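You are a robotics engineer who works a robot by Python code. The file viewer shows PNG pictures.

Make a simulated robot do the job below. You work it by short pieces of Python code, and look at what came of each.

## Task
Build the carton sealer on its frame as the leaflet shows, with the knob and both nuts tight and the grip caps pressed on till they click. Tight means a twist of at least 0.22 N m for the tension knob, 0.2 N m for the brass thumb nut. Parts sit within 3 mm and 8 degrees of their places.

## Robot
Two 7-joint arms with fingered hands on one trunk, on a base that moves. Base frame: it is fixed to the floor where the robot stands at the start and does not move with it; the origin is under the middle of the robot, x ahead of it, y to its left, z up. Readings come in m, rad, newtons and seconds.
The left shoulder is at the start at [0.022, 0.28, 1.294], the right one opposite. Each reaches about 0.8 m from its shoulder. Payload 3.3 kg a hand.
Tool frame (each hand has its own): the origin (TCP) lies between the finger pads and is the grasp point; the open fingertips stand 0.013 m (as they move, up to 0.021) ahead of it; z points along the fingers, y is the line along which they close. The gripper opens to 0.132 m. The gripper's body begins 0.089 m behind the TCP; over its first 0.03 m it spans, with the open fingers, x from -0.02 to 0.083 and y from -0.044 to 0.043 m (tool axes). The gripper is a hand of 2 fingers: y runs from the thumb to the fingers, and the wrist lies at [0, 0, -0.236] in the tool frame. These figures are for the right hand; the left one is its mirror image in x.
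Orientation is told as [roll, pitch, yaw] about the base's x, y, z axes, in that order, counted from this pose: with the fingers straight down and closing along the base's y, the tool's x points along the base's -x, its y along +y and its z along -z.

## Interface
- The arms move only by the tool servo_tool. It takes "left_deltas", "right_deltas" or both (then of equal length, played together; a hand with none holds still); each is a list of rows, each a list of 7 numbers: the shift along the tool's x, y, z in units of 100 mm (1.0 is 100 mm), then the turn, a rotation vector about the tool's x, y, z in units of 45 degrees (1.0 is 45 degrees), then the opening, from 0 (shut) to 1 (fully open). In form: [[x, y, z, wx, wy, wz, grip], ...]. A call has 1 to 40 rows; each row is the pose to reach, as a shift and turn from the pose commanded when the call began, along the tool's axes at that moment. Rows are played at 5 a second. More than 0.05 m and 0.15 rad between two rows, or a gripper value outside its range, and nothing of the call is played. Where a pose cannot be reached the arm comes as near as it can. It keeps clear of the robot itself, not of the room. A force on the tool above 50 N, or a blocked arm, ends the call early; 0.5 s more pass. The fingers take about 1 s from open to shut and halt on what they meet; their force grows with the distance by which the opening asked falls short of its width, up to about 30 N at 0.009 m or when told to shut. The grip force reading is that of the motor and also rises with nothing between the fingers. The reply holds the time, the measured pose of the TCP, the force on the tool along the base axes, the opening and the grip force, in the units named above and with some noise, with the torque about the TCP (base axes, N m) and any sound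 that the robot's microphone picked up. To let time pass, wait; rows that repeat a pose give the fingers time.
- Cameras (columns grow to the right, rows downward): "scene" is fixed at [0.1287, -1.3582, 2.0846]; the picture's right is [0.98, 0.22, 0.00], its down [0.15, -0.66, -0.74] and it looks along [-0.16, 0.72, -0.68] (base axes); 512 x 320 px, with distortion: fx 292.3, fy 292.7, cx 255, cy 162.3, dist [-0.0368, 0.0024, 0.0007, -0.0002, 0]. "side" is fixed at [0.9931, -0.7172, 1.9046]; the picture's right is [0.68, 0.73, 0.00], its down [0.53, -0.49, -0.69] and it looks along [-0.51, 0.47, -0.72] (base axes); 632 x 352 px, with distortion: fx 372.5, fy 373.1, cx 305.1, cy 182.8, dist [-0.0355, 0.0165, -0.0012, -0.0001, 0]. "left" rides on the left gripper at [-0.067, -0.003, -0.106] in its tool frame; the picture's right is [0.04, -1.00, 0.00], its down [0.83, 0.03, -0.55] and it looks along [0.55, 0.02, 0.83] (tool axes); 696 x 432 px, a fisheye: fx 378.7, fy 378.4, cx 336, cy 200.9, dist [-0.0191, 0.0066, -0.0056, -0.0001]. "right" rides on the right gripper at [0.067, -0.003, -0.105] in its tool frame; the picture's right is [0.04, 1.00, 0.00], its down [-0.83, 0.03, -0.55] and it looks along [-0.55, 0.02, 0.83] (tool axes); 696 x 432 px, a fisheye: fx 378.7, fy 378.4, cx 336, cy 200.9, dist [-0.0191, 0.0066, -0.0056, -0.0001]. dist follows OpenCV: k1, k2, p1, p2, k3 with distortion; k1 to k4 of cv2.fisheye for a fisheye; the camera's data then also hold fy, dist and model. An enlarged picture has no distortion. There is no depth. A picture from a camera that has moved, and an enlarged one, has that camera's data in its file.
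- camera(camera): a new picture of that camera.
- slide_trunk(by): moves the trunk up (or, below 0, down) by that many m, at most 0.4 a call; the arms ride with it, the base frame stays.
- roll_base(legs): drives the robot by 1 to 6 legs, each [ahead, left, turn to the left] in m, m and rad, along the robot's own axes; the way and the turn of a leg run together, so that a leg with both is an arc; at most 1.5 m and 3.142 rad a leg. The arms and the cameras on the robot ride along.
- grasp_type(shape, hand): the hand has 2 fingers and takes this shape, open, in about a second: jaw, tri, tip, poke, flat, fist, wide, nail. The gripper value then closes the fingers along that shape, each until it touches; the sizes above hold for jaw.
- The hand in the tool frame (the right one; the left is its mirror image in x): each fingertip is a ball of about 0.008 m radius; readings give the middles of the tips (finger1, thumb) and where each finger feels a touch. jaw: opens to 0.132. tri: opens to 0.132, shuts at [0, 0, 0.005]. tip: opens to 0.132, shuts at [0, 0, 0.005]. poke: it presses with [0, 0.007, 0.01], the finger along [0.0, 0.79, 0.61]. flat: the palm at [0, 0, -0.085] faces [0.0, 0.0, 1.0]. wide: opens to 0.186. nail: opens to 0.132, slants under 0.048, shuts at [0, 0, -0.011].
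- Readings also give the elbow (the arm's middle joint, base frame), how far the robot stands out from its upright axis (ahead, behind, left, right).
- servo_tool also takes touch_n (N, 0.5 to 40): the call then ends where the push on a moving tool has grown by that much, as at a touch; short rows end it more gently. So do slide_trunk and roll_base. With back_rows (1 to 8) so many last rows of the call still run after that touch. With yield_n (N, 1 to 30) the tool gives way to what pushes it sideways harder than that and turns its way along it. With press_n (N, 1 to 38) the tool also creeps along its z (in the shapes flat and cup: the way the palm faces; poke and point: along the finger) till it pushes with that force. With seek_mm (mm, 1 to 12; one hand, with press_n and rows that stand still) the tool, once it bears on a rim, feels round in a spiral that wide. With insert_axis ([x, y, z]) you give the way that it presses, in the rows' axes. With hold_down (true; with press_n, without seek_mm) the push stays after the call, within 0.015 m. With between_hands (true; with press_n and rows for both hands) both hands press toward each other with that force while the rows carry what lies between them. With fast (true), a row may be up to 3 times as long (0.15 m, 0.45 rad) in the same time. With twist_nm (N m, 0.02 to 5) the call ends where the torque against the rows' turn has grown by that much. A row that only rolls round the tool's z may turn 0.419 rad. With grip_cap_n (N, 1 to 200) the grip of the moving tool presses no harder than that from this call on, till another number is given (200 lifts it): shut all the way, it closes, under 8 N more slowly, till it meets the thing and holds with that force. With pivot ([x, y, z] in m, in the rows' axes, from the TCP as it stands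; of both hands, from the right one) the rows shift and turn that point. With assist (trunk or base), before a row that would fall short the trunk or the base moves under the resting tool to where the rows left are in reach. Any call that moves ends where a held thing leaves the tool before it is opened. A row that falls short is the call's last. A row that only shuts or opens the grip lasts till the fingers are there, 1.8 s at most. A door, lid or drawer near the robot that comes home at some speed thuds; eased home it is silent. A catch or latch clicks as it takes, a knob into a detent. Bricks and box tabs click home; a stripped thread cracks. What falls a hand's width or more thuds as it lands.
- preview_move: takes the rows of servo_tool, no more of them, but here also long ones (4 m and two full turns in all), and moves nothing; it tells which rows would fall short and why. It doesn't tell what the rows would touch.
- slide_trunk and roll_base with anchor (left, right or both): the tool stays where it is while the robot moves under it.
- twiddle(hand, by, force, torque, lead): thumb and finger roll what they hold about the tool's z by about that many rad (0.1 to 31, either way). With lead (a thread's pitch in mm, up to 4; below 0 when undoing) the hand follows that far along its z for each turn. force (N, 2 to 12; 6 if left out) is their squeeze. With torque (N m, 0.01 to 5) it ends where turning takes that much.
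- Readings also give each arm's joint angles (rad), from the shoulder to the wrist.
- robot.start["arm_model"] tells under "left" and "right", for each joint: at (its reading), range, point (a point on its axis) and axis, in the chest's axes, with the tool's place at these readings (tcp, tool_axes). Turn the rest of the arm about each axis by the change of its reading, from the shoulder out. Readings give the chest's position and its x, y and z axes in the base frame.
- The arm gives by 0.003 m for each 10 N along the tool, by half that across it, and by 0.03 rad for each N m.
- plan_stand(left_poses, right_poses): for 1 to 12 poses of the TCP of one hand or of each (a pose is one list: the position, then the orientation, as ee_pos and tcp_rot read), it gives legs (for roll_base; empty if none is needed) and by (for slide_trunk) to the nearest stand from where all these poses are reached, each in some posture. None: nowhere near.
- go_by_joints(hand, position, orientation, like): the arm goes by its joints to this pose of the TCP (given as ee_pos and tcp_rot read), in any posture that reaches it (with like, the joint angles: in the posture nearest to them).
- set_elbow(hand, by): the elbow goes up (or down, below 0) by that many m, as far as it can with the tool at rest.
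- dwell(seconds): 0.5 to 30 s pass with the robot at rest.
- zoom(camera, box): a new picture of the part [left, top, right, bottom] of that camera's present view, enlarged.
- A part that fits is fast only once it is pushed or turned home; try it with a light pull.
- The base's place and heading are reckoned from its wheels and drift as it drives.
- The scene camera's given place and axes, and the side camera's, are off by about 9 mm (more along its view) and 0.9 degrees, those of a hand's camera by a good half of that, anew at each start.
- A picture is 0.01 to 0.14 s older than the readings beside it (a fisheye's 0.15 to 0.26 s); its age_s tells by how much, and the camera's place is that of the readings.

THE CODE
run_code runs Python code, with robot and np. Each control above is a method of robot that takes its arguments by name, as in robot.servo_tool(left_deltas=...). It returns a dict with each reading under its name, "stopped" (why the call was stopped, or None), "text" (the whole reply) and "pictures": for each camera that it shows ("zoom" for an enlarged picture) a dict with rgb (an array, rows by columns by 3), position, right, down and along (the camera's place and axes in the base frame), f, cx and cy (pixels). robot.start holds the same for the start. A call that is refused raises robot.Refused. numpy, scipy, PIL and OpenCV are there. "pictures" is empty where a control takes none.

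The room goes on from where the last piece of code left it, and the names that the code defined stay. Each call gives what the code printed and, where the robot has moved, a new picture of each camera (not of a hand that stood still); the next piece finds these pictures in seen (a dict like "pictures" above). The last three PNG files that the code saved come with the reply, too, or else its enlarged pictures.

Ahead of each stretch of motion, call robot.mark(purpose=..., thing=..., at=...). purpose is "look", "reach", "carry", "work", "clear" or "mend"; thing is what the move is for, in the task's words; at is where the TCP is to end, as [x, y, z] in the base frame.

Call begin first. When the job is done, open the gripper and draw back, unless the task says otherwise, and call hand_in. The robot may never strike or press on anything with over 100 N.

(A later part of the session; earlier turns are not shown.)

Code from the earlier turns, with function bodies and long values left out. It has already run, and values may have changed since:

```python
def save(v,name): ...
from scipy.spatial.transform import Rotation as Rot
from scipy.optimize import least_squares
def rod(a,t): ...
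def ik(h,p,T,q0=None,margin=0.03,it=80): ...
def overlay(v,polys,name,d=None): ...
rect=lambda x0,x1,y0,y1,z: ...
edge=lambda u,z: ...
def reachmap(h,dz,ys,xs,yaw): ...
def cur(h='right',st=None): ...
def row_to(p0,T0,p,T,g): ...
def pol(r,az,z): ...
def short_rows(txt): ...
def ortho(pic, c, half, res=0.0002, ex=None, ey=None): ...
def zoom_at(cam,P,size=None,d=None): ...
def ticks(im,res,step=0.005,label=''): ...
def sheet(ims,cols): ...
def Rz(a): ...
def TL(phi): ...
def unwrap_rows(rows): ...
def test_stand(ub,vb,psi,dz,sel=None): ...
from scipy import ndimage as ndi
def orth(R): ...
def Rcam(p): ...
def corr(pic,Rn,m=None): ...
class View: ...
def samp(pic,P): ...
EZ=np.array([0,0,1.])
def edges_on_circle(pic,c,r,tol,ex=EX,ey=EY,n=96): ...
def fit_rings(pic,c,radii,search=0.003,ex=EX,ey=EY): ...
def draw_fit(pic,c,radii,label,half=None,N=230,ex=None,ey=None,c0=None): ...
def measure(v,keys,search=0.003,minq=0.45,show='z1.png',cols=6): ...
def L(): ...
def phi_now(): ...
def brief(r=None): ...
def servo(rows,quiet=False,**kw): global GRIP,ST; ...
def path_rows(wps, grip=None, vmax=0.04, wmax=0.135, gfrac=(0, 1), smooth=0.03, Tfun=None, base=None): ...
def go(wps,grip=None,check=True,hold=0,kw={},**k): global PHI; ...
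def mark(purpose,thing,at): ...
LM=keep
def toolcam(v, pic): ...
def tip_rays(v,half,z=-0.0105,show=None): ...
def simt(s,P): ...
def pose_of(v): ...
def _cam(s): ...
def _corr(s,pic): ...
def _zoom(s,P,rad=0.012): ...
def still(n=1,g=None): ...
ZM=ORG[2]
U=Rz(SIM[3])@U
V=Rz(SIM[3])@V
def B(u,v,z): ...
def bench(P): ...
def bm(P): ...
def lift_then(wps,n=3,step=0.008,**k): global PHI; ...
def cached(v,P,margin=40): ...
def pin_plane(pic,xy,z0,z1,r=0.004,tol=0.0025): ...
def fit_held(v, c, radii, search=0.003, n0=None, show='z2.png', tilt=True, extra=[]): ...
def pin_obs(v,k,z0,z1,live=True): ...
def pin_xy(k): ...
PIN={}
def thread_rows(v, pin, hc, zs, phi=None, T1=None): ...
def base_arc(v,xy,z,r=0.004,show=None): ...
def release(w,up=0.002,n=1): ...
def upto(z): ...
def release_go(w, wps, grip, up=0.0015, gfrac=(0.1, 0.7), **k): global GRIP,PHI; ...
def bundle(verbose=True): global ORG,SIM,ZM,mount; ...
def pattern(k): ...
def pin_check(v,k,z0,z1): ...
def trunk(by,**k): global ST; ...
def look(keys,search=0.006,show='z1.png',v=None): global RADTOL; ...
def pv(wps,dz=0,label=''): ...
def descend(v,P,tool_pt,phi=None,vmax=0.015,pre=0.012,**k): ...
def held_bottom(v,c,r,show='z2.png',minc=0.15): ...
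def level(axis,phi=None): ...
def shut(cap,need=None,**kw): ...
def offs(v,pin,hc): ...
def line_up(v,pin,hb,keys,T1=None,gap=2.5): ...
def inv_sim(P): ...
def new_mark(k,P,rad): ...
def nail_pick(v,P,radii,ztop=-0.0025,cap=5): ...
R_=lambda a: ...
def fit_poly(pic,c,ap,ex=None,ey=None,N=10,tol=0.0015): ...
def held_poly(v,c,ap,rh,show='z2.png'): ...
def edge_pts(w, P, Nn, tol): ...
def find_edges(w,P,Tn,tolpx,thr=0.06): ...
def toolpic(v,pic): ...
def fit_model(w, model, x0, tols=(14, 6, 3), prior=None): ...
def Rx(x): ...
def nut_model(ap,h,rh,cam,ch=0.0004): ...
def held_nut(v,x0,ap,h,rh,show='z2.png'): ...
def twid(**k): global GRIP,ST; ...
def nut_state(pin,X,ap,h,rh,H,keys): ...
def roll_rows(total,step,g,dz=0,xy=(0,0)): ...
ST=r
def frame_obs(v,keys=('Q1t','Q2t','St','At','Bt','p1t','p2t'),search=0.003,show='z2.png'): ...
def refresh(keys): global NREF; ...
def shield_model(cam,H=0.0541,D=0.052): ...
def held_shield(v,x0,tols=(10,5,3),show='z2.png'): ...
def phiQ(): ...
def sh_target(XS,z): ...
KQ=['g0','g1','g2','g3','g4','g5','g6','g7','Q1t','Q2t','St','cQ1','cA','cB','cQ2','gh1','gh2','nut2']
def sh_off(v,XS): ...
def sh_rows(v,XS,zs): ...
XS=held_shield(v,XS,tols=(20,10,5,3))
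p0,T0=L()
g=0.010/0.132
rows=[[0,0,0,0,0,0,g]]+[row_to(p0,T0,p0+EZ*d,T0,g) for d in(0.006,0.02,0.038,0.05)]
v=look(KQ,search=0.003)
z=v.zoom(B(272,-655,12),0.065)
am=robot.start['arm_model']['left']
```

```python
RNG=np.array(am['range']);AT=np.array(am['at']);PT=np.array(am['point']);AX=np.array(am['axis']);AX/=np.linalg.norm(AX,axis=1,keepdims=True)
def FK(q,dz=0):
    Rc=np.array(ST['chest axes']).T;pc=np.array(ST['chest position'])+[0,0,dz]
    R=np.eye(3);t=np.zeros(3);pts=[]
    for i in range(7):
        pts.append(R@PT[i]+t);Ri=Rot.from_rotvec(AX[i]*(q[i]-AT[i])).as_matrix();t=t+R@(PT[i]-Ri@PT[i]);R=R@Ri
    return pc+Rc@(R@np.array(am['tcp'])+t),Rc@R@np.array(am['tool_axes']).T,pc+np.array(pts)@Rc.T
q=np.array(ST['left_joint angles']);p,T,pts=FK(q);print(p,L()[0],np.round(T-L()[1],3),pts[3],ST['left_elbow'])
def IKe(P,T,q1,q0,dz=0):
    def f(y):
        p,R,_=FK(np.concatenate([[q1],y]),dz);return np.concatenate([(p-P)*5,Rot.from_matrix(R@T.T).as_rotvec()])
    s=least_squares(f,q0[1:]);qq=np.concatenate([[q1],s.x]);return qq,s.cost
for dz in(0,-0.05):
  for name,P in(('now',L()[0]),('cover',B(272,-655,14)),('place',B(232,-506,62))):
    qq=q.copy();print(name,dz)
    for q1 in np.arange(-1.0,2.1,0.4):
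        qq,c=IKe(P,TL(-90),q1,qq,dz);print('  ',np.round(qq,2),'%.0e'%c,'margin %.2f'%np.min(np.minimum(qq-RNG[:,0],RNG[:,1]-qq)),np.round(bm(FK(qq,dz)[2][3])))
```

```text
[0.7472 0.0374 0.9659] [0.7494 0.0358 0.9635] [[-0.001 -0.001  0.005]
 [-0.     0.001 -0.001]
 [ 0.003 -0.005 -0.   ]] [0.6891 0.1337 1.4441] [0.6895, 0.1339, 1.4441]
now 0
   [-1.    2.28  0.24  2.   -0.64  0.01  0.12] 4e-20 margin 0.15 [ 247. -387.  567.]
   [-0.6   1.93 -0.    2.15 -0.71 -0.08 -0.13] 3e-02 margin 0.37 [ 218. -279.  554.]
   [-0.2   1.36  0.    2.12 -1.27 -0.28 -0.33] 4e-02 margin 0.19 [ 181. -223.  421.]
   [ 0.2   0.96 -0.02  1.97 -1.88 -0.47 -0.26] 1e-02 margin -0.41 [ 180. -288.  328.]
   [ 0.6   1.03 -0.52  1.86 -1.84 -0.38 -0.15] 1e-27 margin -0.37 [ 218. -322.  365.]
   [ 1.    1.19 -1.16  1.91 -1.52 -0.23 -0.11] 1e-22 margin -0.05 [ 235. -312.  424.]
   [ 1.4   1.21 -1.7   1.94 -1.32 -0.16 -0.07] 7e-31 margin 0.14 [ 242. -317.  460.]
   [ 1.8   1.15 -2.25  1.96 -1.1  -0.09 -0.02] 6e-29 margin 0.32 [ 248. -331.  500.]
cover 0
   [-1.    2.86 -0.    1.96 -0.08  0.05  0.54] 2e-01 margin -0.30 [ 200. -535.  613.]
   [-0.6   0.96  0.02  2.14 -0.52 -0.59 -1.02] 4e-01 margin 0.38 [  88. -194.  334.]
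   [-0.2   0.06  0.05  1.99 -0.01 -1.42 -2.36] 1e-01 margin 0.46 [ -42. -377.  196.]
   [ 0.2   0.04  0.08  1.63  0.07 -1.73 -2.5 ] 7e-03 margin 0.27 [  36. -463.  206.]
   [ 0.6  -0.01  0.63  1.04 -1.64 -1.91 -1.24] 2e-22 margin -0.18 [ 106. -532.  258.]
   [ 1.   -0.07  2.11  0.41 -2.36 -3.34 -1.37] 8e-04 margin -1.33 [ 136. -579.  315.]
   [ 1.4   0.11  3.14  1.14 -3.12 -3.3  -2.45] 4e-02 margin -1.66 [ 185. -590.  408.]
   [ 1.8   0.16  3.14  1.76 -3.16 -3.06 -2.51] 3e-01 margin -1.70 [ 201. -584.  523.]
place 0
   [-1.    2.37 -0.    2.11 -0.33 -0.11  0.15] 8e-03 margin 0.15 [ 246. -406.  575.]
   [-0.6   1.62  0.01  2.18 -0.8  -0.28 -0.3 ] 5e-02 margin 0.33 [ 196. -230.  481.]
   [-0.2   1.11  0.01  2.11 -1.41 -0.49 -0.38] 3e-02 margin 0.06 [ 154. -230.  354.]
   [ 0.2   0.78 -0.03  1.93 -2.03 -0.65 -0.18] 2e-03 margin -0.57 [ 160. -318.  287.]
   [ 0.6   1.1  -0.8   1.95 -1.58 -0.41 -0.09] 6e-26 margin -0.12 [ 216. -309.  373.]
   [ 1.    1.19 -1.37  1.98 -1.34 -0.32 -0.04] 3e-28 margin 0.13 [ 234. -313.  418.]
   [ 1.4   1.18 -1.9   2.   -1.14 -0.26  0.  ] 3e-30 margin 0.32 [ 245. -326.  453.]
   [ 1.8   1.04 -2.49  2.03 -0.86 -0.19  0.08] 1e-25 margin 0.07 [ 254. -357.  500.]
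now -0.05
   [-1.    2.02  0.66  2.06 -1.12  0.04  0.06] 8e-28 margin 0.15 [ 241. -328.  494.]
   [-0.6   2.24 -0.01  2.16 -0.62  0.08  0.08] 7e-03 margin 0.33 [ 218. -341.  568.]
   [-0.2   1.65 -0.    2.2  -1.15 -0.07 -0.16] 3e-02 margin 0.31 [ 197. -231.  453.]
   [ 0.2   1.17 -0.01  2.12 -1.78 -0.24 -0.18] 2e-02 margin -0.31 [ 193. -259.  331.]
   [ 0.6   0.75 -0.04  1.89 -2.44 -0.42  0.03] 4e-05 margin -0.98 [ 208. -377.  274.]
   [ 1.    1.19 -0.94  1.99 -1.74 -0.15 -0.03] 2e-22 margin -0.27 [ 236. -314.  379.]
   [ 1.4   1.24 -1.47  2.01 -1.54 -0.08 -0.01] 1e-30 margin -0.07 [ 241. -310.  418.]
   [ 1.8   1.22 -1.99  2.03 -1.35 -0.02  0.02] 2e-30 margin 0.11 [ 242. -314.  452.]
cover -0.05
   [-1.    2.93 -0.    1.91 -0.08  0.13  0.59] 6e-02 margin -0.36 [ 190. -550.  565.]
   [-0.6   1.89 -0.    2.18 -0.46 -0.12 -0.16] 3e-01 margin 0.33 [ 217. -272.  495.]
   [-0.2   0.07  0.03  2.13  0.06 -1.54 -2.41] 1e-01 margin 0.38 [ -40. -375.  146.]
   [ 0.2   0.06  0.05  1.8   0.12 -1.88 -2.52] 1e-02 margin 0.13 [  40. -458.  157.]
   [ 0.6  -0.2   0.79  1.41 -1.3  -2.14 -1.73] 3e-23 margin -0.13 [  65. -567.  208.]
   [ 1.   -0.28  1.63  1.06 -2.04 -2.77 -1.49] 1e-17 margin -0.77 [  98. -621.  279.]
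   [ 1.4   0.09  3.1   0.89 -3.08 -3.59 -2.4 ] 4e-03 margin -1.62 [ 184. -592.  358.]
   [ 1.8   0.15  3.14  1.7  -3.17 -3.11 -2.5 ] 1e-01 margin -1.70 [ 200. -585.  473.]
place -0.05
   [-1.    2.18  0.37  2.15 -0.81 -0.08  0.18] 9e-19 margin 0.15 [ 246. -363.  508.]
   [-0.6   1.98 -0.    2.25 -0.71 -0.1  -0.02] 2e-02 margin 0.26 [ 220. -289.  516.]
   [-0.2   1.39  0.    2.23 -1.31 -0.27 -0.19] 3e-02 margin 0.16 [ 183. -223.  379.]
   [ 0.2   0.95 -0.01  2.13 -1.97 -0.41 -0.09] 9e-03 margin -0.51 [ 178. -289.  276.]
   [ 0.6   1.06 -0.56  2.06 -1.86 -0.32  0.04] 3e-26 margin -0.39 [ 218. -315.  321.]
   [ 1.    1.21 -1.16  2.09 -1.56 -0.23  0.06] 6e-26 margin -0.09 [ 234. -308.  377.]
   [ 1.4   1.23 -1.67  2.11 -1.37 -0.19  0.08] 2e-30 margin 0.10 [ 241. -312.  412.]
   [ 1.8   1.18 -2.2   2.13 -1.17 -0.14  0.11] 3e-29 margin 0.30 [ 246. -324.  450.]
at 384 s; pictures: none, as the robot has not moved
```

```python
def family(P,T,dz=0,q0=[1.4,1.2,-1.9,2.0,-1.1,-0.2,0],q1s=np.arange(0.8,2.3,0.2),verbose=True):
    out=[]
    for q1 in q1s:
        qq,c=IKe(P,T,q1,np.array(q0,float),dz);m=np.min(np.minimum(qq-RNG[:,0],RNG[:,1]-qq))
        if c<1e-8:
            out.append((m,qq))
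            if verbose: print('  ',np.round(qq,2),'margin %.2f'%m,np.round(bm(FK(qq,dz)[2][3])))
    return out
for dz in(0,-0.05):
    for name,P in(('hover',B(272,-655,90)),('cover',B(272,-655,14))):
        print(name,dz);F=family(P,TL(-90),dz,q0=[1.4,0.8,-1.9,1.8,-1.1,-0.2,0])
F=family(B(272,-655,110),TL(-90),0,q0=[1.4,0.8,-1.9,1.8,-1.1,-0.2,0],verbose=False)
for m,qt in F:
    print(np.round(qt,2),round(m,2))
    for a in np.linspace(0,1,9):
        p,T,pts=FK(q+(qt-q)*a);print('     ',np.round(bm(p)),np.round(np.degrees(np.arccos(-T[2,2]))),np.round(bm(pts[3])))
```

```text
hover 0
   [ 1.    0.6  -0.86  1.31 -1.79 -0.54 -0.18] margin -0.32 [ 227. -467.  365.]
   [ 1.2   0.69 -1.29  1.4  -1.56 -0.29 -0.11] margin -0.09 [ 244. -459.  405.]
   [ 1.4   0.71 -1.66  1.47 -1.35 -0.11 -0.02] margin 0.11 [ 252. -462.  442.]
   [ 1.6   0.67 -2.03  1.53 -1.13  0.04  0.08] margin 0.33 [ 253. -473.  480.]
   [ 1.8   0.55 -2.43  1.59 -0.83  0.18  0.24] margin 0.13 [ 244. -498.  523.]
cover 0
   [ 0.8   0.51 -0.68  1.08 -1.59 -0.78 -0.51] margin -0.12 [ 199. -469.  318.]
   [ 1.    0.61 -1.2   1.18 -1.4  -0.43 -0.34] margin 0.07 [ 224. -465.  357.]
   [ 1.2   0.64 -1.62  1.26 -1.21 -0.2  -0.19] margin 0.25 [ 238. -473.  393.]
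   [ 1.4   0.6  -2.03  1.33 -0.99 -0.01 -0.02] margin 0.47 [ 243. -490.  430.]
   [ 1.6   0.46 -2.5   1.4  -0.66  0.16  0.23] margin 0.06 [ 237. -522.  470.]
hover -0.05
   [ 1.    0.49 -0.54  1.3  -2.16 -0.67 -0.03] margin -0.69 [ 220. -492.  313.]
   [ 1.2   0.67 -1.06  1.44 -1.8  -0.32 -0.05] margin -0.33 [ 245. -463.  360.]
   [ 1.4   0.73 -1.44  1.52 -1.58 -0.13  0.  ] margin -0.11 [ 254. -457.  399.]
   [ 1.6   0.73 -1.79  1.57 -1.37  0.02  0.07] margin 0.10 [ 256. -459.  436.]
   [ 1.8   0.67 -2.15  1.63 -1.13  0.15  0.17] margin 0.34 [ 251. -470.  476.]
   [ 2.    0.52 -2.56  1.69 -0.77  0.28  0.32] margin 0.00 [ 234. -496.  522.]
cover -0.05
   [ 1.    0.62 -0.99  1.28 -1.64 -0.5  -0.24] margin -0.18 [ 228. -463.  313.]
   [ 1.2   0.68 -1.4   1.36 -1.44 -0.27 -0.14] margin 0.03 [ 243. -461.  352.]
   [ 1.4   0.68 -1.78  1.43 -1.24 -0.09 -0.03] margin 0.23 [ 250. -469.  388.]
   [ 1.6   0.62 -2.17  1.49 -0.99  0.07  0.11] margin 0.40 [ 250. -486.  427.]
   [ 1.8   0.45 -2.63  1.56 -0.61  0.22  0.33] margin -0.07 [ 235. -523.  472.]
[ 1.    0.57 -0.75  1.32 -1.92 -0.58 -0.13] -0.45
      [ 263. -506.  104.] 4.0 [ 243. -395.  582.]
      [ 347. -446.  133.] 8.0 [ 228. -322.  583.]
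      [ 380. -388.  137.] 13.0 [ 210. -264.  554.]
      [ 376. -359.  114.] 12.0 [ 196. -231.  504.]
      [ 353. -372.   76.] 7.0 [ 192. -230.  444.]
      [ 324. -424.   47.] 2.0 [ 197. -260.  389.]
      [ 298. -500.   40.] 4.0 [ 210. -317.  353.]
      [ 280. -581.   61.] 5.0 [ 222. -392.  344.]
code120:16: RuntimeWarning: invalid value encountered in arccos
  p,T,pts=FK(q+(qt-q)*a);print('     ',np.round(bm(p)),np.round(np.degrees(np.arccos(-T[2,2]))),np.round(bm(pts[3])))
      [ 272. -655.  110.] nan [ 226. -473.  365.]
[ 1.2   0.69 -1.2   1.42 -1.65 -0.3  -0.08] -0.18
      [ 263. -506.  104.] 4.0 [ 243. -395.  582.]
      [ 337. -441.  132.] 7.0 [ 226. -322.  587.]
      [ 360. -385.  132.] 9.0 [ 208. -264.  562.]
      [ 349. -365.  104.] 7.0 [ 195. -230.  514.]
      [ 323. -389.   67.] 5.0 [ 193. -228.  457.]
      [ 295. -448.   40.] 8.0 [ 203. -258.  407.]
      [ 274. -522.   38.] 10.0 [ 220. -313.  378.]
      [ 264. -594.   61.] 8.0 [ 237. -384.  377.]
      [ 272. -655.  110.] nan [ 245. -459.  407.]
[ 1.4   0.72 -1.57  1.49 -1.44 -0.12 -0.01] 0.02
      [ 263. -506.  104.] 4.0 [ 243. -395.  582.]
      [ 331. -436.  132.] 6.0 [ 224. -320.  590.]
      [ 345. -383.  128.] 7.0 [ 204. -260.  565.]
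      [ 327. -372.   95.] 6.0 [ 192. -228.  516.]
      [ 296. -407.   57.] 9.0 [ 193. -228.  460.]
      [ 266. -472.   34.] 14.0 [ 207. -261.  414.]
      [ 247. -546.   35.] 15.0 [ 228. -318.  392.]
      [ 246. -608.   60.] 11.0 [ 246. -389.  402.]
      [ 272. -655.  110.] nan [ 253. -459.  445.]
[ 1.6   0.7  -1.93  1.55 -1.23  0.03  0.08] 0.24
      [ 263. -506.  104.] 4.0 [ 243. -395.  582.]
      [ 326. -432.  131.] 5.0 [ 222. -316.  592.]
      [ 330. -382.  121.] 7.0 [ 201. -255.  564.]
      [ 303. -383.   84.] 9.0 [ 190. -224.  512.]
      [ 266. -432.   46.] 15.0 [ 193. -229.  455.]
      [ 232. -505.   27.] 21.0 [ 211. -268.  413.]
      [ 213. -574.   32.] 21.0 [ 235. -330.  400.]
      [ 224. -624.   58.] 14.0 [ 253. -402.  425.]
      [ 272. -655.  110.] nan [ 254. -466.  482.]
[ 1.8   0.61 -2.31  1.61 -0.96  0.16  0.2 ] 0.26
      [ 263. -506.  104.] 4.0 [ 243. -395.  582.]
      [ 318. -428.  128.] 5.0 [ 221. -311.  591.]
      [ 312. -387.  111.] 8.0 [ 198. -248.  559.]
      [ 273. -405.   68.] 15.0 [ 188. -220.  501.]
      [ 226. -471.   33.] 24.0 [ 195. -234.  442.]
      [ 184. -550.   22.] 30.0 [ 217. -284.  405.]
      [ 166. -610.   30.] 28.0 [ 242. -354.  406.]
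      [ 192. -643.   54.] 18.0 [ 257. -426.  449.]
      [ 272. -655.  110.] nan [ 248. -484.  524.]
[ 2.    0.36 -2.84  1.67 -0.45  0.31  0.45] -0.27
      [ 263. -506.  104.] 4.0 [ 243. -395.  582.]
      [ 306. -427.  120.] 7.0 [ 219. -301.  586.]
      [ 279. -404.   89.] 15.0 [ 195. -237.  541.]
      [ 220. -454.   43.] 27.0 [ 187. -220.  471.]
      [ 151. -545.   20.] 38.0 [ 200. -253.  409.]
      [  92. -622.   22.] 44.0 [ 226. -324.  384.]
      [  74. -658.   29.] 40.0 [ 249. -409.  408.]
      [ 133. -662.   42.] 24.0 [ 250. -485.  478.]
      [ 272. -655.  110.] nan [ 218. -533.  576.]
at 384 s; pictures: none, as the robot has not moved
```

```python
def pvw(wps,**k):
    rows=path_rows(wps,**k)
    t=robot.preview_move(left_deltas=rows)['text'];return len(rows),t
n,t=pvw([(B(272,-655,100),-90),(B(272,-655,14),-90)]);print(n,t)
for via in[(264,-420,125),(240,-400,125),(220,-400,125),(200,-420,125),(160,-450,125),(150,-400,125),(290,-380,125),(300,-330,125),(240,-340,125),(180,-330,125)]:
    n,t=pvw([(B(*via),-90),(B(272,-640,115),-90),(B(272,-655,14),-90)]);print(via,n,t.split('\n')[0][:170])
```

```text
8 left hand would fall short: row 4, 5, 6, 7, 8 (row 4: joint 1, 2 at its end (1 is at the shoulder); short by 0.016 m and 0.0 rad; another posture of the arm reaches the last pose; with assist the robot looks for a place from which the rows are in reach)
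left fingertips at the last pose, as now bent (base frame): [[0.797, -0.104, 0.872], [0.821, -0.095, 0.873]]
(264, -420, 125) 13 left hand would fall short: row 10, 11, 12, 13 (row 10: joint 1, 2 at its end (1 is at the shoulder); short by 0.031 m and 0.017 rad; another posture of the arm reaches t
(240, -400, 125) 14 left hand would fall short: row 11, 12, 13, 14 (row 11: joint 1, 2 at its end (1 is at the shoulder); short by 0.029 m and 0.0 rad; another posture of the arm reaches the
(220, -400, 125) 14 left hand would fall short: row 11, 12, 13, 14 (row 11: joint 1, 2 at its end (1 is at the shoulder); short by 0.028 m and 0.0 rad; another posture of the arm reaches the
(200, -420, 125) 14 left hand would fall short: row 11, 12, 13, 14 (row 11: joint 1, 2 at its end (1 is at the shoulder); short by 0.031 m and 0.017 rad; another posture of the arm reaches t
(160, -450, 125) 14 left hand would fall short: row 10, 11, 12, 13, 14 (row 10: joint 1, 2 at its end (1 is at the shoulder); short by 0.004 m and 0.0 rad; another posture of the arm reaches
(150, -400, 125) 16 left hand would fall short: row 13, 14, 15, 16 (row 13: joint 1, 2 at its end (1 is at the shoulder); short by 0.029 m and 0.0 rad; another posture of the arm reaches the
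(290, -380, 125) 15 left hand would fall short: row 12, 13, 14, 15 (row 12: joint 1, 2 at its end (1 is at the shoulder); short by 0.029 m and 0.0 rad; another posture of the arm reaches the
(300, -330, 125) 17 left hand would fall short: row 14, 15, 16, 17 (row 14: joint 1, 2 at its end (1 is at the shoulder); short by 0.026 m and 0.0 rad; another posture of the arm reaches the
(240, -340, 125) 17 left hand would fall short: row 14, 15, 16, 17 (row 14: joint 1, 2 at its end (1 is at the shoulder); short by 0.028 m and 0.0 rad; another posture of the arm reaches the
(180, -330, 125) 18 left hand would fall short: row 15, 16, 17, 18 (row 15: joint 1, 2 at its end (1 is at the shoulder); short by 0.026 m and 0.0 rad; another posture of the arm reaches the
at 384 s; pictures: scene, side
```

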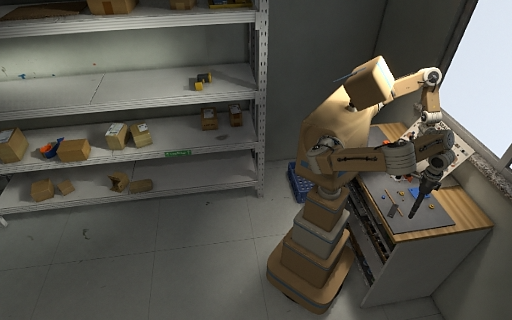

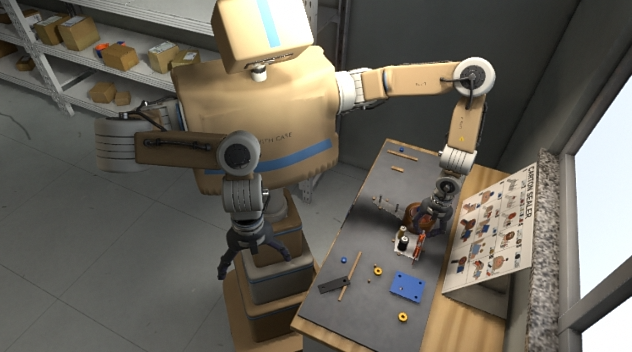

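```python
def track(q0,P,T,dz=0):
    def f(y):
        p,R,_=FK(y,dz);return np.concatenate([(p-P)*5,Rot.from_matrix(R@T.T).as_rotvec(),(y-q0)*1e-3])
    return least_squares(f,np.clip(q0,RNG[:,0]+1e-3,RNG[:,1]-1e-3),bounds=(RNG[:,0],RNG[:,1])).x
for S0 in[(264,-508,160),(264,-508,200),(264,-470,170),(240,-440,170)]:
  qs=q.copy()
  for a in np.linspace(0,1,6)[1:]: qs=track(qs,L()[0]+(B(*S0)-L()[0])*a,TL(-90))
  print('start',S0,np.round(qs,2))
  for E0 in[(272,-655,150),(272,-620,150),(264,-560,160)]:
    F=family(B(*E0),TL(-90),0,q0=[1.4,0.8,-1.9,1.8,-1.1,-0.2,0],q1s=[1.55,1.7],verbose=False)
    for m,qt in F:
        Ps=np.array([bm(FK(qs+(qt-qs)*a)[0]) for a in np.linspace(0,1,21)]);i=Ps[:,2].argmin()
        print('   ',E0,np.round(qt,2),'m %.2f'%m,'lowest',np.round(Ps[i]),'umax',round(Ps[:,0].max()),'len',round(np.linalg.norm(np.diff(Ps,axis=0),axis=1).sum()))
```

```text
start (264, -508, 160) [-0.73  2.4   0.04  2.1  -0.57  0.14  0.18]
    (272, -655, 150) [ 1.55  0.74 -1.66  1.57 -1.47 -0.02  0.05] m -0.00 lowest [ 249. -544.   76.] umax 333 len 497
    (272, -655, 150) [ 1.7   0.72 -1.92  1.61 -1.3   0.09  0.11] m 0.16 lowest [ 231. -542.   73.] umax 324 len 507
    (272, -620, 150) [ 1.55  0.86 -1.66  1.7  -1.47 -0.03  0.06] m -0.00 lowest [ 248. -521.   88.] umax 327 len 455
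    (272, -620, 150) [ 1.7   0.84 -1.9   1.73 -1.32  0.05  0.11] m 0.14 lowest [ 235. -518.   85.] umax 322 len 467
    (264, -560, 160) [ 1.55  1.07 -1.62  1.92 -1.51 -0.04  0.08] m -0.04 lowest [ 244. -481.  114.] umax 319 len 386
    (264, -560, 160) [ 1.7   1.06 -1.84  1.94 -1.41  0.    0.1 ] m 0.06 lowest [ 232. -496.  110.] umax 317 len 401
start (264, -508, 200) [-0.57  2.42  0.01  2.14 -0.62  0.24  0.19]
    (272, -655, 150) [ 1.55  0.74 -1.66  1.57 -1.47 -0.02  0.05] m -0.00 lowest [ 251. -552.   90.] umax 326 len 461
    (272, -655, 150) [ 1.7   0.72 -1.92  1.61 -1.3   0.09  0.11] m 0.16 lowest [ 225. -574.   88.] umax 317 len 469
    (272, -620, 150) [ 1.55  0.86 -1.66  1.7  -1.47 -0.03  0.06] m -0.00 lowest [ 250. -528.  101.] umax 321 len 422
    (272, -620, 150) [ 1.7   0.84 -1.9   1.73 -1.32  0.05  0.11] m 0.14 lowest [ 229. -548.   98.] umax 315 len 433
    (264, -560, 160) [ 1.55  1.07 -1.62  1.92 -1.51 -0.04  0.08] m -0.04 lowest [ 241. -504.  125.] umax 312 len 358
    (264, -560, 160) [ 1.7   1.06 -1.84  1.94 -1.41  0.    0.1 ] m 0.06 lowest [ 229. -517.  121.] umax 309 len 371
start (264, -470, 170) [-0.58  2.33 -0.11  2.16 -0.58  0.14  0.08]
    (272, -655, 150) [ 1.55  0.74 -1.66  1.57 -1.47 -0.02  0.05] m -0.00 lowest [ 246. -529.   76.] umax 309 len 431
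    (272, -655, 150) [ 1.7   0.72 -1.92  1.61 -1.3   0.09  0.11] m 0.16 lowest [ 221. -551.   74.] umax 300 len 443
    (272, -620, 150) [ 1.55  0.86 -1.66  1.7  -1.47 -0.03  0.06] m -0.00 lowest [ 245. -508.   88.] umax 304 len 390
    (272, -620, 150) [ 1.7   0.84 -1.9   1.73 -1.32  0.05  0.11] m 0.14 lowest [ 224. -528.   85.] umax 298 len 404
    (264, -560, 160) [ 1.55  1.07 -1.62  1.92 -1.51 -0.04  0.08] m -0.04 lowest [ 236. -489.  113.] umax 296 len 322
    (264, -560, 160) [ 1.7   1.06 -1.84  1.94 -1.41  0.    0.1 ] m 0.06 lowest [ 224. -503.  110.] umax 294 len 338
start (240, -440, 170) [-0.46  2.3  -0.26  2.28 -0.56  0.06  0.04]
    (272, -655, 150) [ 1.55  0.74 -1.66  1.57 -1.47 -0.02  0.05] m -0.00 lowest [ 237. -536.   76.] umax 278 len 388
    (272, -655, 150) [ 1.7   0.72 -1.92  1.61 -1.3   0.09  0.11] m 0.16 lowest [ 210. -556.   74.] umax 272 len 400
    (272, -620, 150) [ 1.55  0.86 -1.66  1.7  -1.47 -0.03  0.06] m -0.00 lowest [ 235. -515.   87.] umax 273 len 347
    (272, -620, 150) [ 1.7   0.84 -1.9   1.73 -1.32  0.05  0.11] m 0.14 lowest [ 213. -533.   84.] umax 272 len 361
    (264, -560, 160) [ 1.55  1.07 -1.62  1.92 -1.51 -0.04  0.08] m -0.04 lowest [ 230. -479.  112.] umax 266 len 277
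    (264, -560, 160) [ 1.7   1.06 -1.84  1.94 -1.41  0.    0.1 ] m 0.06 lowest [ 216. -492.  108.] umax 264 len 293
at 384 s; pictures: none, as the robot has not moved
```

```python
mark('reach','cover plate',B(272,-655,15))
go([(B(264,-508,195),-90)])
Tt=TL(-90);base_R=np.diag([-1.,1,-1])
rpy=Rot.from_matrix(Tt@base_R.T).as_euler('xyz');print(rpy,ST['left_tcp_rot'])
ST=robot.go_by_joints(hand='left',position=[float(a) for a in B(264,-560,162)],orientation=[float(a) for a in rpy],like=[1.72,1.06,-1.87,1.94,-1.39,0.0,0.1]);brief()
print(ST['left_joint angles'],ST['chest position'])
n,t=pvw([(B(272,-655,60),-90),(B(272,-655,14),-90),(B(272,-655,110),-90),(B(232,-506,100),-90),(B(232,-506,62),-90)]);print(n,t)
```

```text
t 385.3 stop: None | bench [ 264.8 -509.   196.5] rot [0.004, 0.003, 1.929] F [0.4, -0.7, -0.1] M [0.06, -0.05, -0.01] w 0.0104 gf 0.1
   > left joints allow a turn about the tool's z of: [3.142, -2.793]
[0.     0.     1.9311] [0.004, 0.003, 1.929]
t 389.2 stop: None | bench [ 263.8 -560.7  162.2] rot [0.001, -0.006, 1.931] F [-0.2, 0.2, -0.5] M [-0.03, 0.0, -0.01] w 0.0104 gf 0.0
[1.723, 1.059, -1.861, 1.963, -1.398, 0.003, 0.117] [0.3061, -0.2256, 1.3506]
14 every row is in reach
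left fingertips at the last pose, as now bent (base frame): [[0.706, 0.022, 0.918], [0.731, 0.031, 0.919]]
at 389 s; pictures: scene, left, side
```

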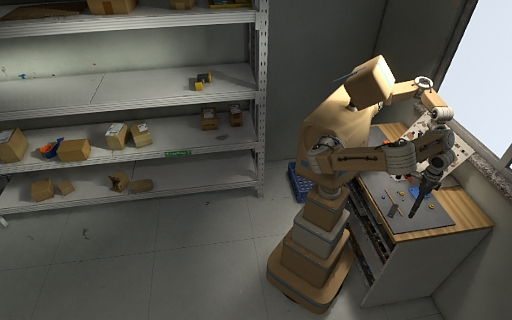

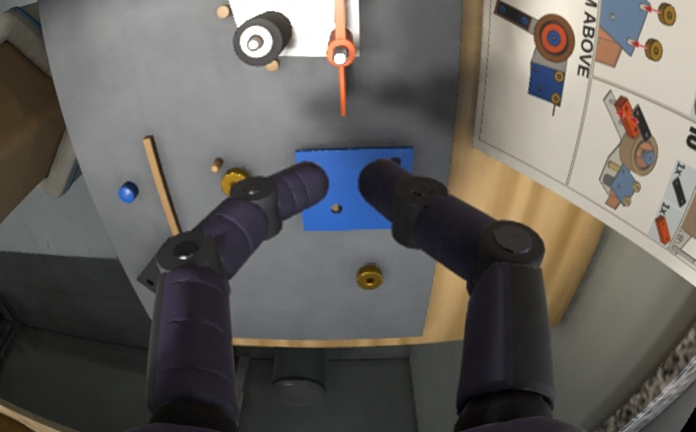

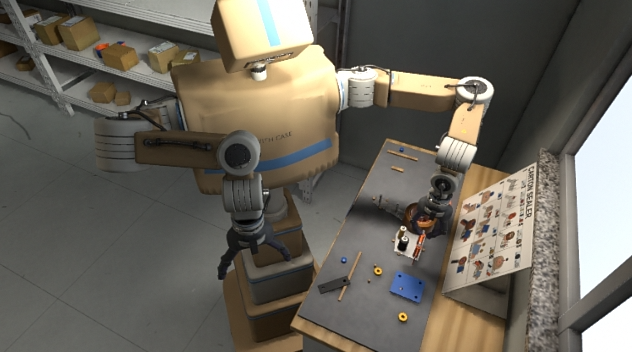

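```python
go([(B(271,-640,105),-90),(B(272,-654.5,42),-89.6)],grip=0.106/0.132,gfrac=(0,0.8),hold=1)
v=look(KQ+['nut1'],search=0.004,show=None)
ec=LM['cQ2']-LM['cQ1'];ec[2]=0;ec/=np.linalg.norm(ec);CR=np.stack([ec,np.cross(-EZ,ec),-EZ],1)
CC=(LM['cQ1']+LM['cQ2'])/2-CR[:,1]*0.032*np.sign(CR[:,1]@U)
print(np.round(bm(CC),2),np.degrees(np.arctan2(ec@V,ec@U)))
HOLES={k:CR.T@(LM['c'+k]-CC) for k in('A','B','Q1','Q2')};print({k:np.round(h*1000,2) for k,h in HOLES.items()})
z=v.zoom(CC,0.066)
def edge_off(pic,P0_,t,n,half,tol=0.003):
    P=P0_+np.linspace(-half,half,40)[:,None]*t;s=np.arange(-tol,tol,0.00005)
    im=np.sqrt(np.maximum(samp(pic,P[:,None,:]+s[None,:,None]*n),0));g=np.median(np.linalg.norm(ndi.gaussian_filter1d(im,4,axis=1,order=1),axis=2),0)
    from scipy.signal import find_peaks
    k=find_peaks(g,height=g.max()*0.2)[0];return [(round(s[i]*1000,2),round(float(g[i]),3)) for i in k]
for sg in(1,-1):
    print('y',sg,edge_off(z,CC+CR[:,1]*0.046*sg,CR[:,0],CR[:,1]*sg,0.03))
    print('x',sg,edge_off(z,CC+CR[:,0]*0.039*sg,CR[:,1],CR[:,0]*sg,0.035))
print('front face',edge_off(z,CC-CR[:,0]*0.039,CR[:,1],-EZ,0.035,0.012))
save(z,'z2.png')
```

```text
t 391.1 stop: None | bench [ 272.8 -655.    43.3] rot [-0.002, 0.005, 1.938] F [0.2, -0.8, -0.6] M [-0.01, -0.01, 0.0] w 0.1025 gf 0.1
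   > left joints allow a turn about the tool's z of: [3.142, -3.142]
rms 0.49 mount [-2.3 -0.  -7.5 -1.6 -5.8 -6.2] view d [ 1.3 -1.  -0.4 -0.  -0.   0.2] last obs {'cQ1': 0.6, 'cA': 0.3, 'cB': 0.5, 'cQ2': 0.5, 'nut1': 0.3}
[ 272.1 -654.7   12. ] -89.57241023615008
{'A': array([-23.03,  31.96,  -0.  ]), 'B': array([16.99, 16.  ,  0.03]), 'Q1': array([-26.01, -32.  ,  -0.03]), 'Q2': array([ 26.01, -32.  ,   0.03])}
y 1 [(np.float64(0.0), 0.212)]
x 1 [(np.float64(0.85), 0.193)]
y -1 [(np.float64(-0.15), 0.146), (np.float64(0.65), 0.036)]
x -1 [(np.float64(-0.95), 0.485), (np.float64(-0.15), 0.165), (np.float64(0.5), 0.271)]
front face [(np.float64(-4.15), 0.19), (np.float64(-0.35), 0.065), (np.float64(-0.25), 0.065), (np.float64(1.4), 0.049), (np.float64(1.85), 0.064), (np.float64(2.2), 0.07), (np.float64(2.7), 0.071), (np.float64(3.65), 0.042)]
at 391 s; pictures: scene, left, side, z2.png
```

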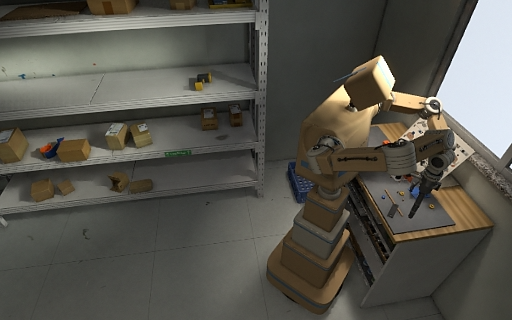

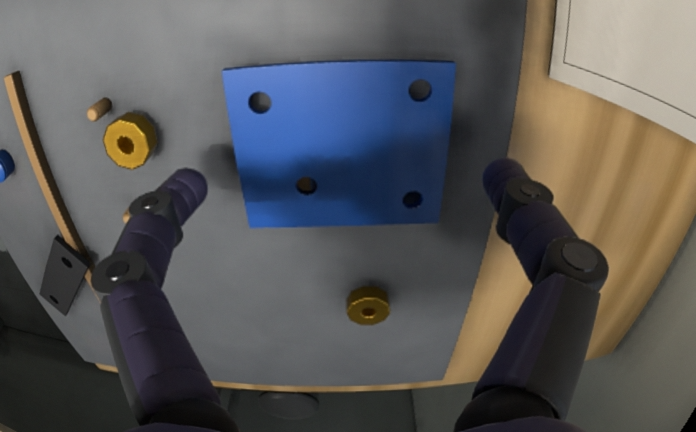

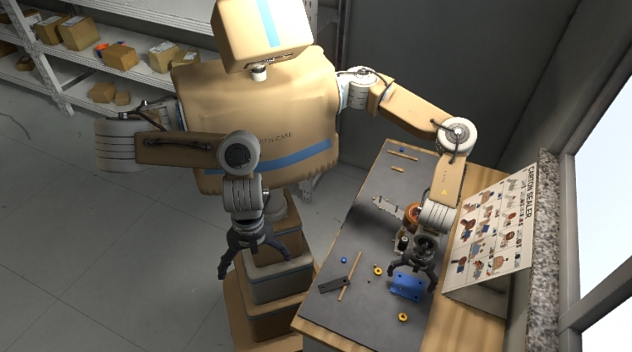

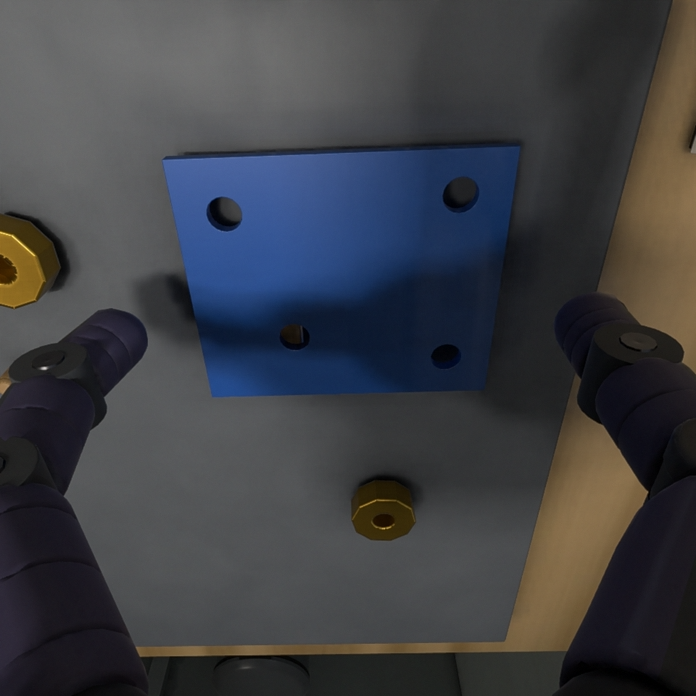

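```python
print(ST['left_fingertips'])
GC=CC+CR[:,0]*0.0009-EZ*0.0016
descend(v,GC,[0,-0.0003,0.005],phi=-89.57,grip=0.102/0.132,kw=dict(touch_n=4),pre=0.008)
v=look(KQ+['nut1'],search=0.003,show=None)
p,T=pose_of(v);print('cover top centre in tool',np.round(T.T@(CC-p)*1000,2),ST['left_fingertips'],np.round(T.T@EZ,4))
```

```text
[[0.0002, 0.0611, 0.0049], [-0.0003, -0.0605, 0.0044]]
t 392.6 stop: None | bench [ 270.3 -654.6   14.7] rot [0.0, 0.005, 1.938] F [0.3, 0.2, -0.1] M [0.0, 0.0, 0.01] w 0.1038 gf 0.0
   > left joints allow a turn about the tool's z of: [3.142, -3.316]
rms 0.49 mount [-2.3 -0.  -7.5 -1.6 -5.8 -6.2] view d [ 0.1  0.2  1.9 -0.5 -0.3  0.5] last obs {'cQ1': 0.4, 'cA': 0.1, 'cB': 0.1, 'cQ2': 0.6}
cover top centre in tool [-0.6  -0.46  4.58] [[0.0, 0.0597, 0.005], [0.0, -0.0596, 0.0049]] [ 0.0044  0.0005 -1.    ]
at 393 s; pictures: scene, left, side, 2237_zoom.png, 2238_zoom.png, 2239_zoom.png
```

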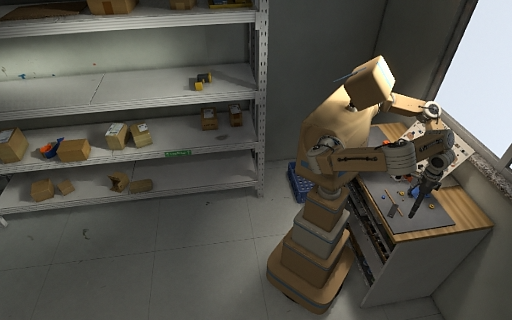

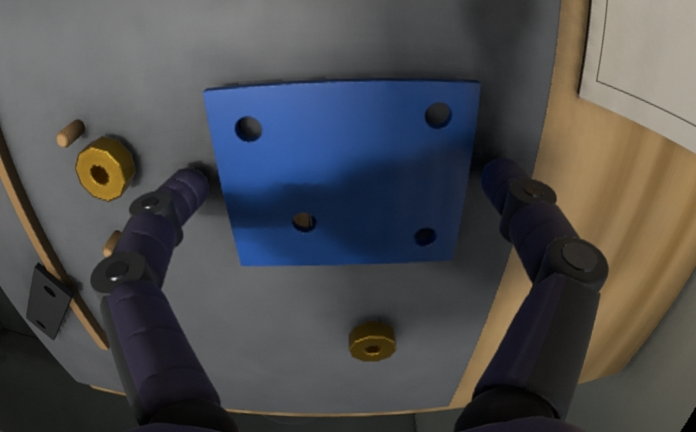

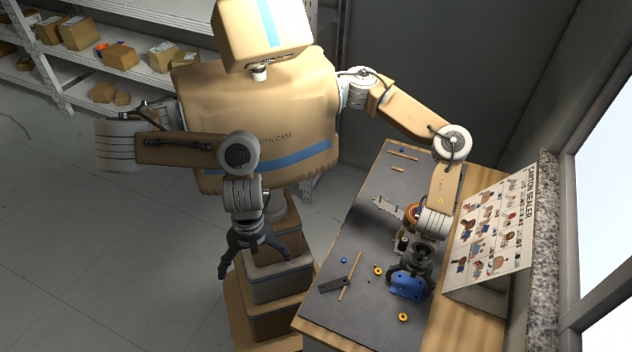

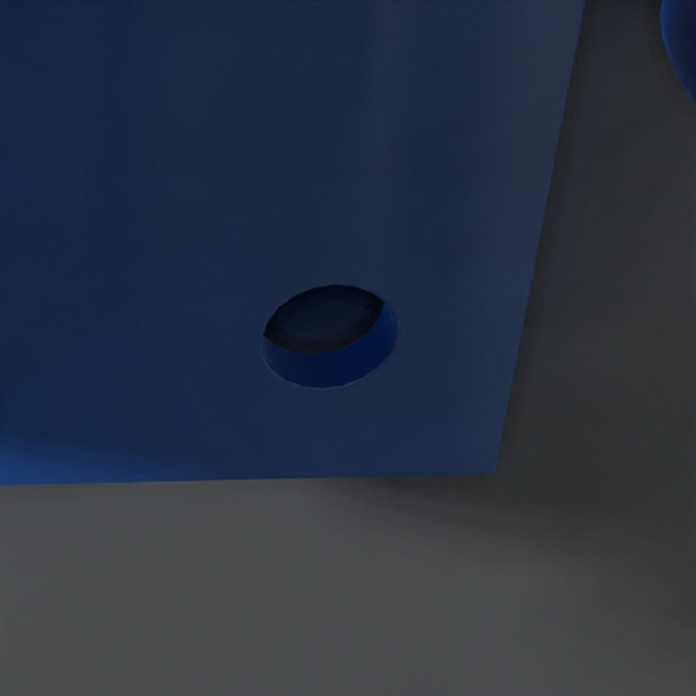

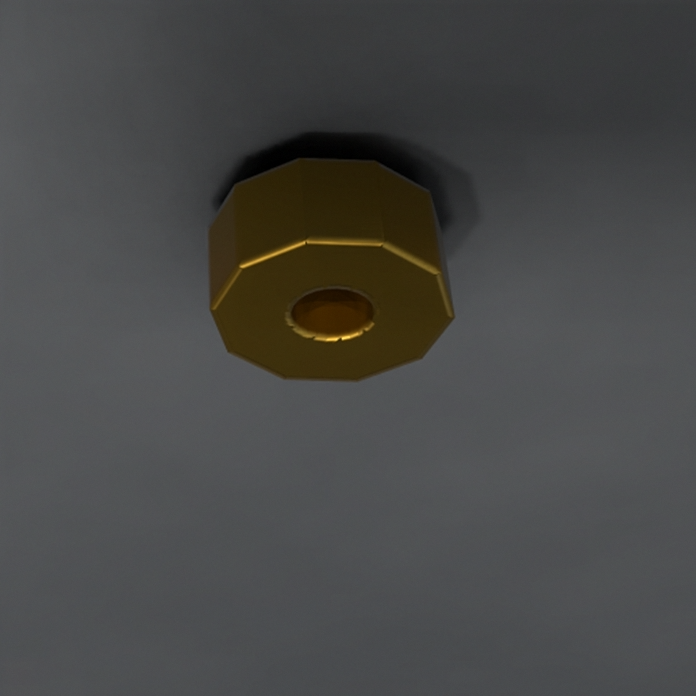

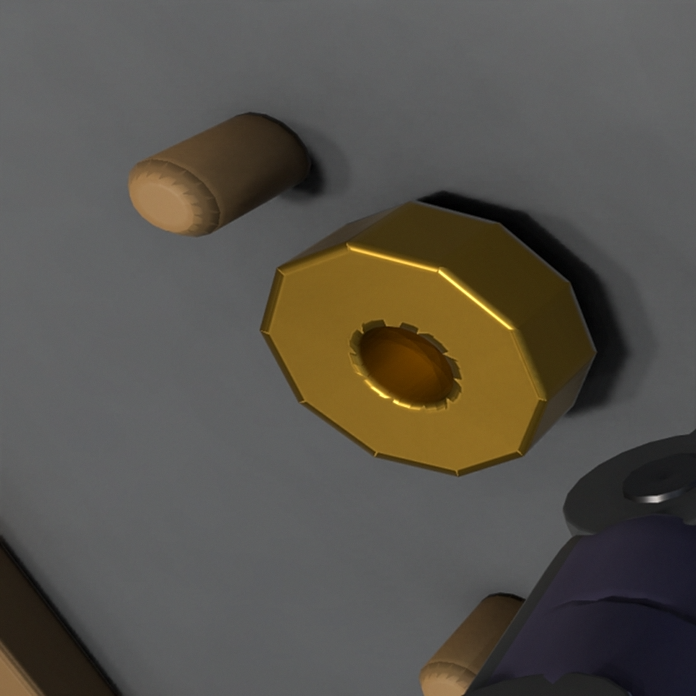

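```python
def plate_model(holes,rh,box,vis=None):
    P=[];T_=[]
    for h in holes:
        for a in np.linspace(0,2*np.pi,36,endpoint=False): P.append([h[0]+rh*np.cos(a),h[1]+rh*np.sin(a),0]);T_.append([-np.sin(a),np.cos(a),0])
    x0,x1,y0,y1=box
    for s in np.linspace(0.06,0.94,40):
        for y in(y0,y1): P.append([x0+(x1-x0)*s,y,0]);T_.append([1,0,0])
        P.append([x1,y0+(y1-y0)*s,0]);T_.append([0,1,0])
    P=np.array(P);T_=np.array(T_,float)
    def model(x,sel):
        if sel is None: return True
        R=Rx(x);return x[:3]+P@R.T,T_@R.T
    return model
def held_by_holes(v,X,holes,rh,search=0.003,show='z2.png',prior=(0.01,0.01,0.01,0.2,0.2,0.2)):
    # pose of a held part in the tool frame from rays to its holes
    p,T=pose_of(v);X=np.array(X,float);X0=X.copy()
    for s in(search,0.0006):
        R=Rx(X);ob=[];ims=[]
        for h in holes:
            c=X[:3]+R@h;z=v.zoom(p+T@c,rh+search+0.002)
            if z is None: continue
            w=toolpic(v,z);c,r,q=fit_rings(w,c,[rh],s,R[:,0],-R[:,1]);ims.append(draw_fit(w,c,r,'q%.2f r%.2f'%(q,r[0]*1000),ex=-R[:,1],ey=-R[:,0],half=rh*1.8))
            if q>0.55 and abs(r[0]/rh-1)<0.07: ob.append((h,c,w['position']))
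        def f(x):
            out=[]
            for h,c,o in ob:
                d=(c-o)/np.linalg.norm(c-o);e=x[:3]+Rx(x)@h-o;out+=list((e-d*(e@d))/0.00005)
            return np.concatenate([out,(x-X0)/prior])
        sol=least_squares(f,X,x_scale=[.001]*3+[.02]*3);X=sol.x
    print('held',np.round(X[:3]*1000,2),np.round(np.degrees(X[3:]),2),'holes',len(ob),'res mm',np.round(np.abs(sol.fun[:3*len(ob)]).max()*0.05,3) if ob else None)
    if show: save(sheet(ims,4),show)
    return X
HL=[np.array([h[0],h[1],0]) for h in HOLES.values()]
XC=held_by_holes(v,list(T.T@(CC-p))+[0,0,0],HL,0.00478,show=None)
servo([[0,0,0.015,0,0,0,0.098/0.132]]*2,touch_n=4)
w=View();XC=held_by_holes(w,XC-[0,0,0.0015,0,0,0],HL,0.00478,show=None)
assert 0.0020<XC[2]<0.0040
mark('carry','cover plate',B(231.7,-505.8,64))
shut(20)
w=View();XC=held_by_holes(w,XC,HL,0.00478,show=None)
p0,T0=L();servo([row_to(p0,T0,p0+EZ*d,T0,0.0) for d in(0.003,0.009,0.017,0.022)])
w=View();XC=held_by_holes(w,XC,HL,0.00478)
```

```text
held [-0.57 -0.47  4.67] [-0.07 -0.4   0.12] holes 4 res mm 0.013
t 393.6 stop: stopped in row 2 (left hand): the force on the tool changed by as much as was asked; the commanded pose now lies on the row's line, as far along as the tool got | bench [ 269.9 -655.4   14.6] rot [0.002, 0.004, 1.938] F [-0.1, 0.5, 0.7] M [-0.02, 0.1, -0.01] w 0.0894 gf 12.3
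   > left_touch: [[0.0004, 0.0458, 0.0069], [-0.0001, -0.0472, 0.0054]]
   > left joints allow a turn about the tool's z of: [3.142, -3.316]
   > stopped in row 2 (left hand): the force on the tool changed by as much as was asked; the commanded pose now lies on the row's line, as far along as the tool got
held [-0.76 -1.01  2.77] [ 0.27 -0.73  0.1 ] holes 4 res mm 0.026
t 394.4 stop: None | bench [ 270.1 -655.3   14.2] rot [0.0, 0.005, 1.94] F [0.1, 0.2, 1.0] M [-0.05, 0.0, 0.0] w 0.0845 gf 20.7
   > left_mean force: [-0.14, -0.18, 0.31]
   > left_touch: [[0.0003, 0.0452, 0.0065], [-0.0001, -0.0461, 0.0058]]
   > right_mean force: [-0.34, -0.17, 0.27]
   > left joints allow a turn about the tool's z of: [3.142, -3.316]
held [-0.77 -0.36  2.15] [ 0.23 -0.77  0.08] holes 4 res mm 0.007
t 395.7 stop: None | bench [ 271.4 -655.8   36.1] rot [0.0, 0.005, 1.94] F [-0.5, -0.6, -0.5] M [0.0, 0.02, -0.01] w 0.0839 gf 19.7
   > left_touch: [[0.0002, 0.0458, 0.0049], [0.0003, -0.0464, 0.0052]]
   > left joints allow a turn about the tool's z of: [3.142, -3.142]
held [-0.75 -0.31  2.14] [ 0.3  -0.82  0.07] holes 4 res mm 0.007
at 396 s; pictures: scene, left, side, z2.png
```

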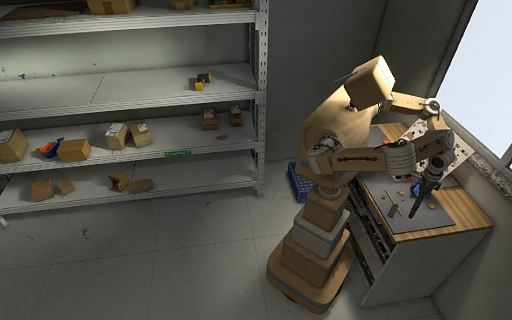

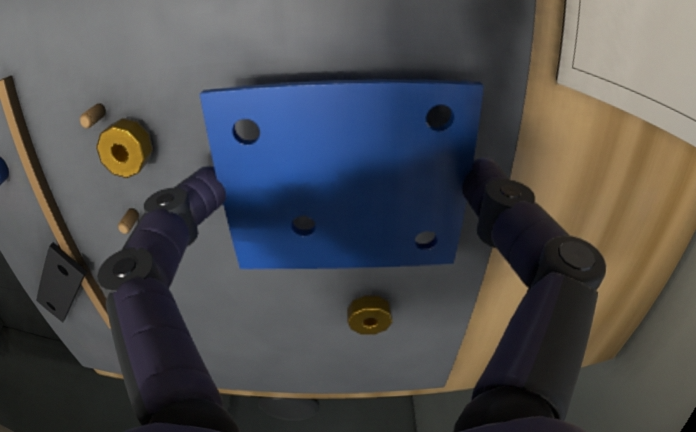

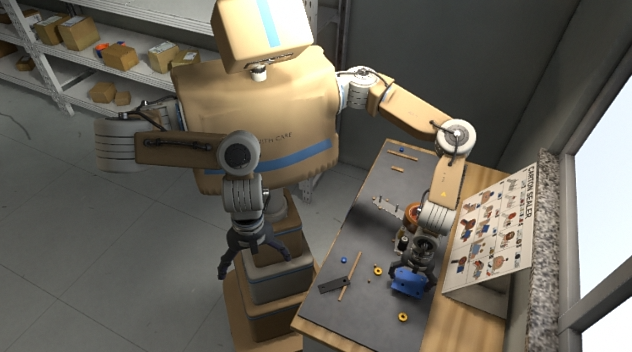

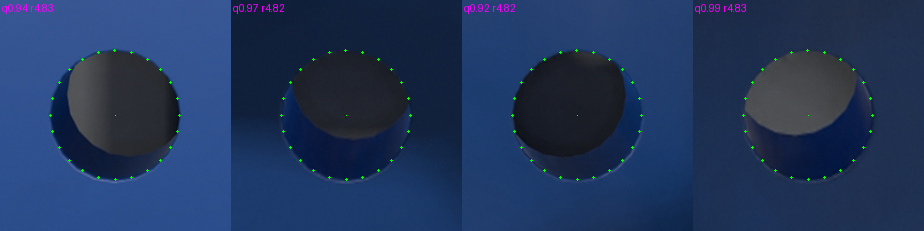

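```python
def cv_target(X,z):
    R=Rx(X);T1=TL(phiQ())@R.T;mid=X[:3]+R@[0,-0.032,0.004];P=(PIN['Q1']+PIN['Q2'])/2;P[2]=ZM+z/1000
    return P-T1@mid,T1
def cv_off(v,X):
    p,T=pose_of(v);R=Rx(X)
    for k in('Q1','Q2','A','B'): print(k,np.round(offs(v,PIN[k],X[:3]+R@[HOLES[k][0],HOLES[k][1],0.004]),2))
    ax=T@R[:,2];print('tilt deg',np.round(np.degrees([ax@U,ax@V]),2))
tg,T1=cv_target(XC,75.7+9);print(bm(tg))
go([(B(268,-648,85),-89.6),(B(255,-590,103),-89.6),(tg+EZ*0.012,phiQ()),(tg,phiQ())],Tfun=lambda f:TL(f)@Rx(XC).T,vmax=0.025,smooth=0.02,hold=1)
KF=['g0','g1','g2','g3','g4','g5','g6','g7','Q1t','Q2t','St','gh1','gh2','nut2']
v=look(KF,search=0.004)
XC=held_by_holes(v,XC,HL,0.00478);cv_off(v,XC)
```

```text
[ 231.3 -506.9   90.9]
t 398.6 stop: None | bench [ 231.6 -505.1   89.8] rot [0.009, 0.015, 1.939] F [-0.3, 0.1, -1.2] M [-0.02, 0.02, -0.02] w 0.0839 gf 19.7
   > left_touch: [[-0.0002, 0.0456, 0.0045], [-0.0004, -0.0459, 0.0047]]
   > left joints allow a turn about the tool's z of: [3.142, -2.967]
rms 0.49 mount [-2.3 -0.  -7.5 -1.6 -5.8 -6.2] view d [-0.3  0.1 -0.4  0.3  0.3 -0.2] last obs {'nut2': 0.1}
held [-0.77 -0.31  2.16] [ 0.36 -0.88  0.05] holes 4 res mm 0.007
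Q1 [1.01 1.88 8.86]
Q2 [1.1  1.93 8.87]
A [ 1.03  1.81 20.65]
B [ 1.09  1.83 20.57]
tilt deg [-0.26  0.01]
at 399 s; pictures: scene, left, side, z1.png, z2.png
```

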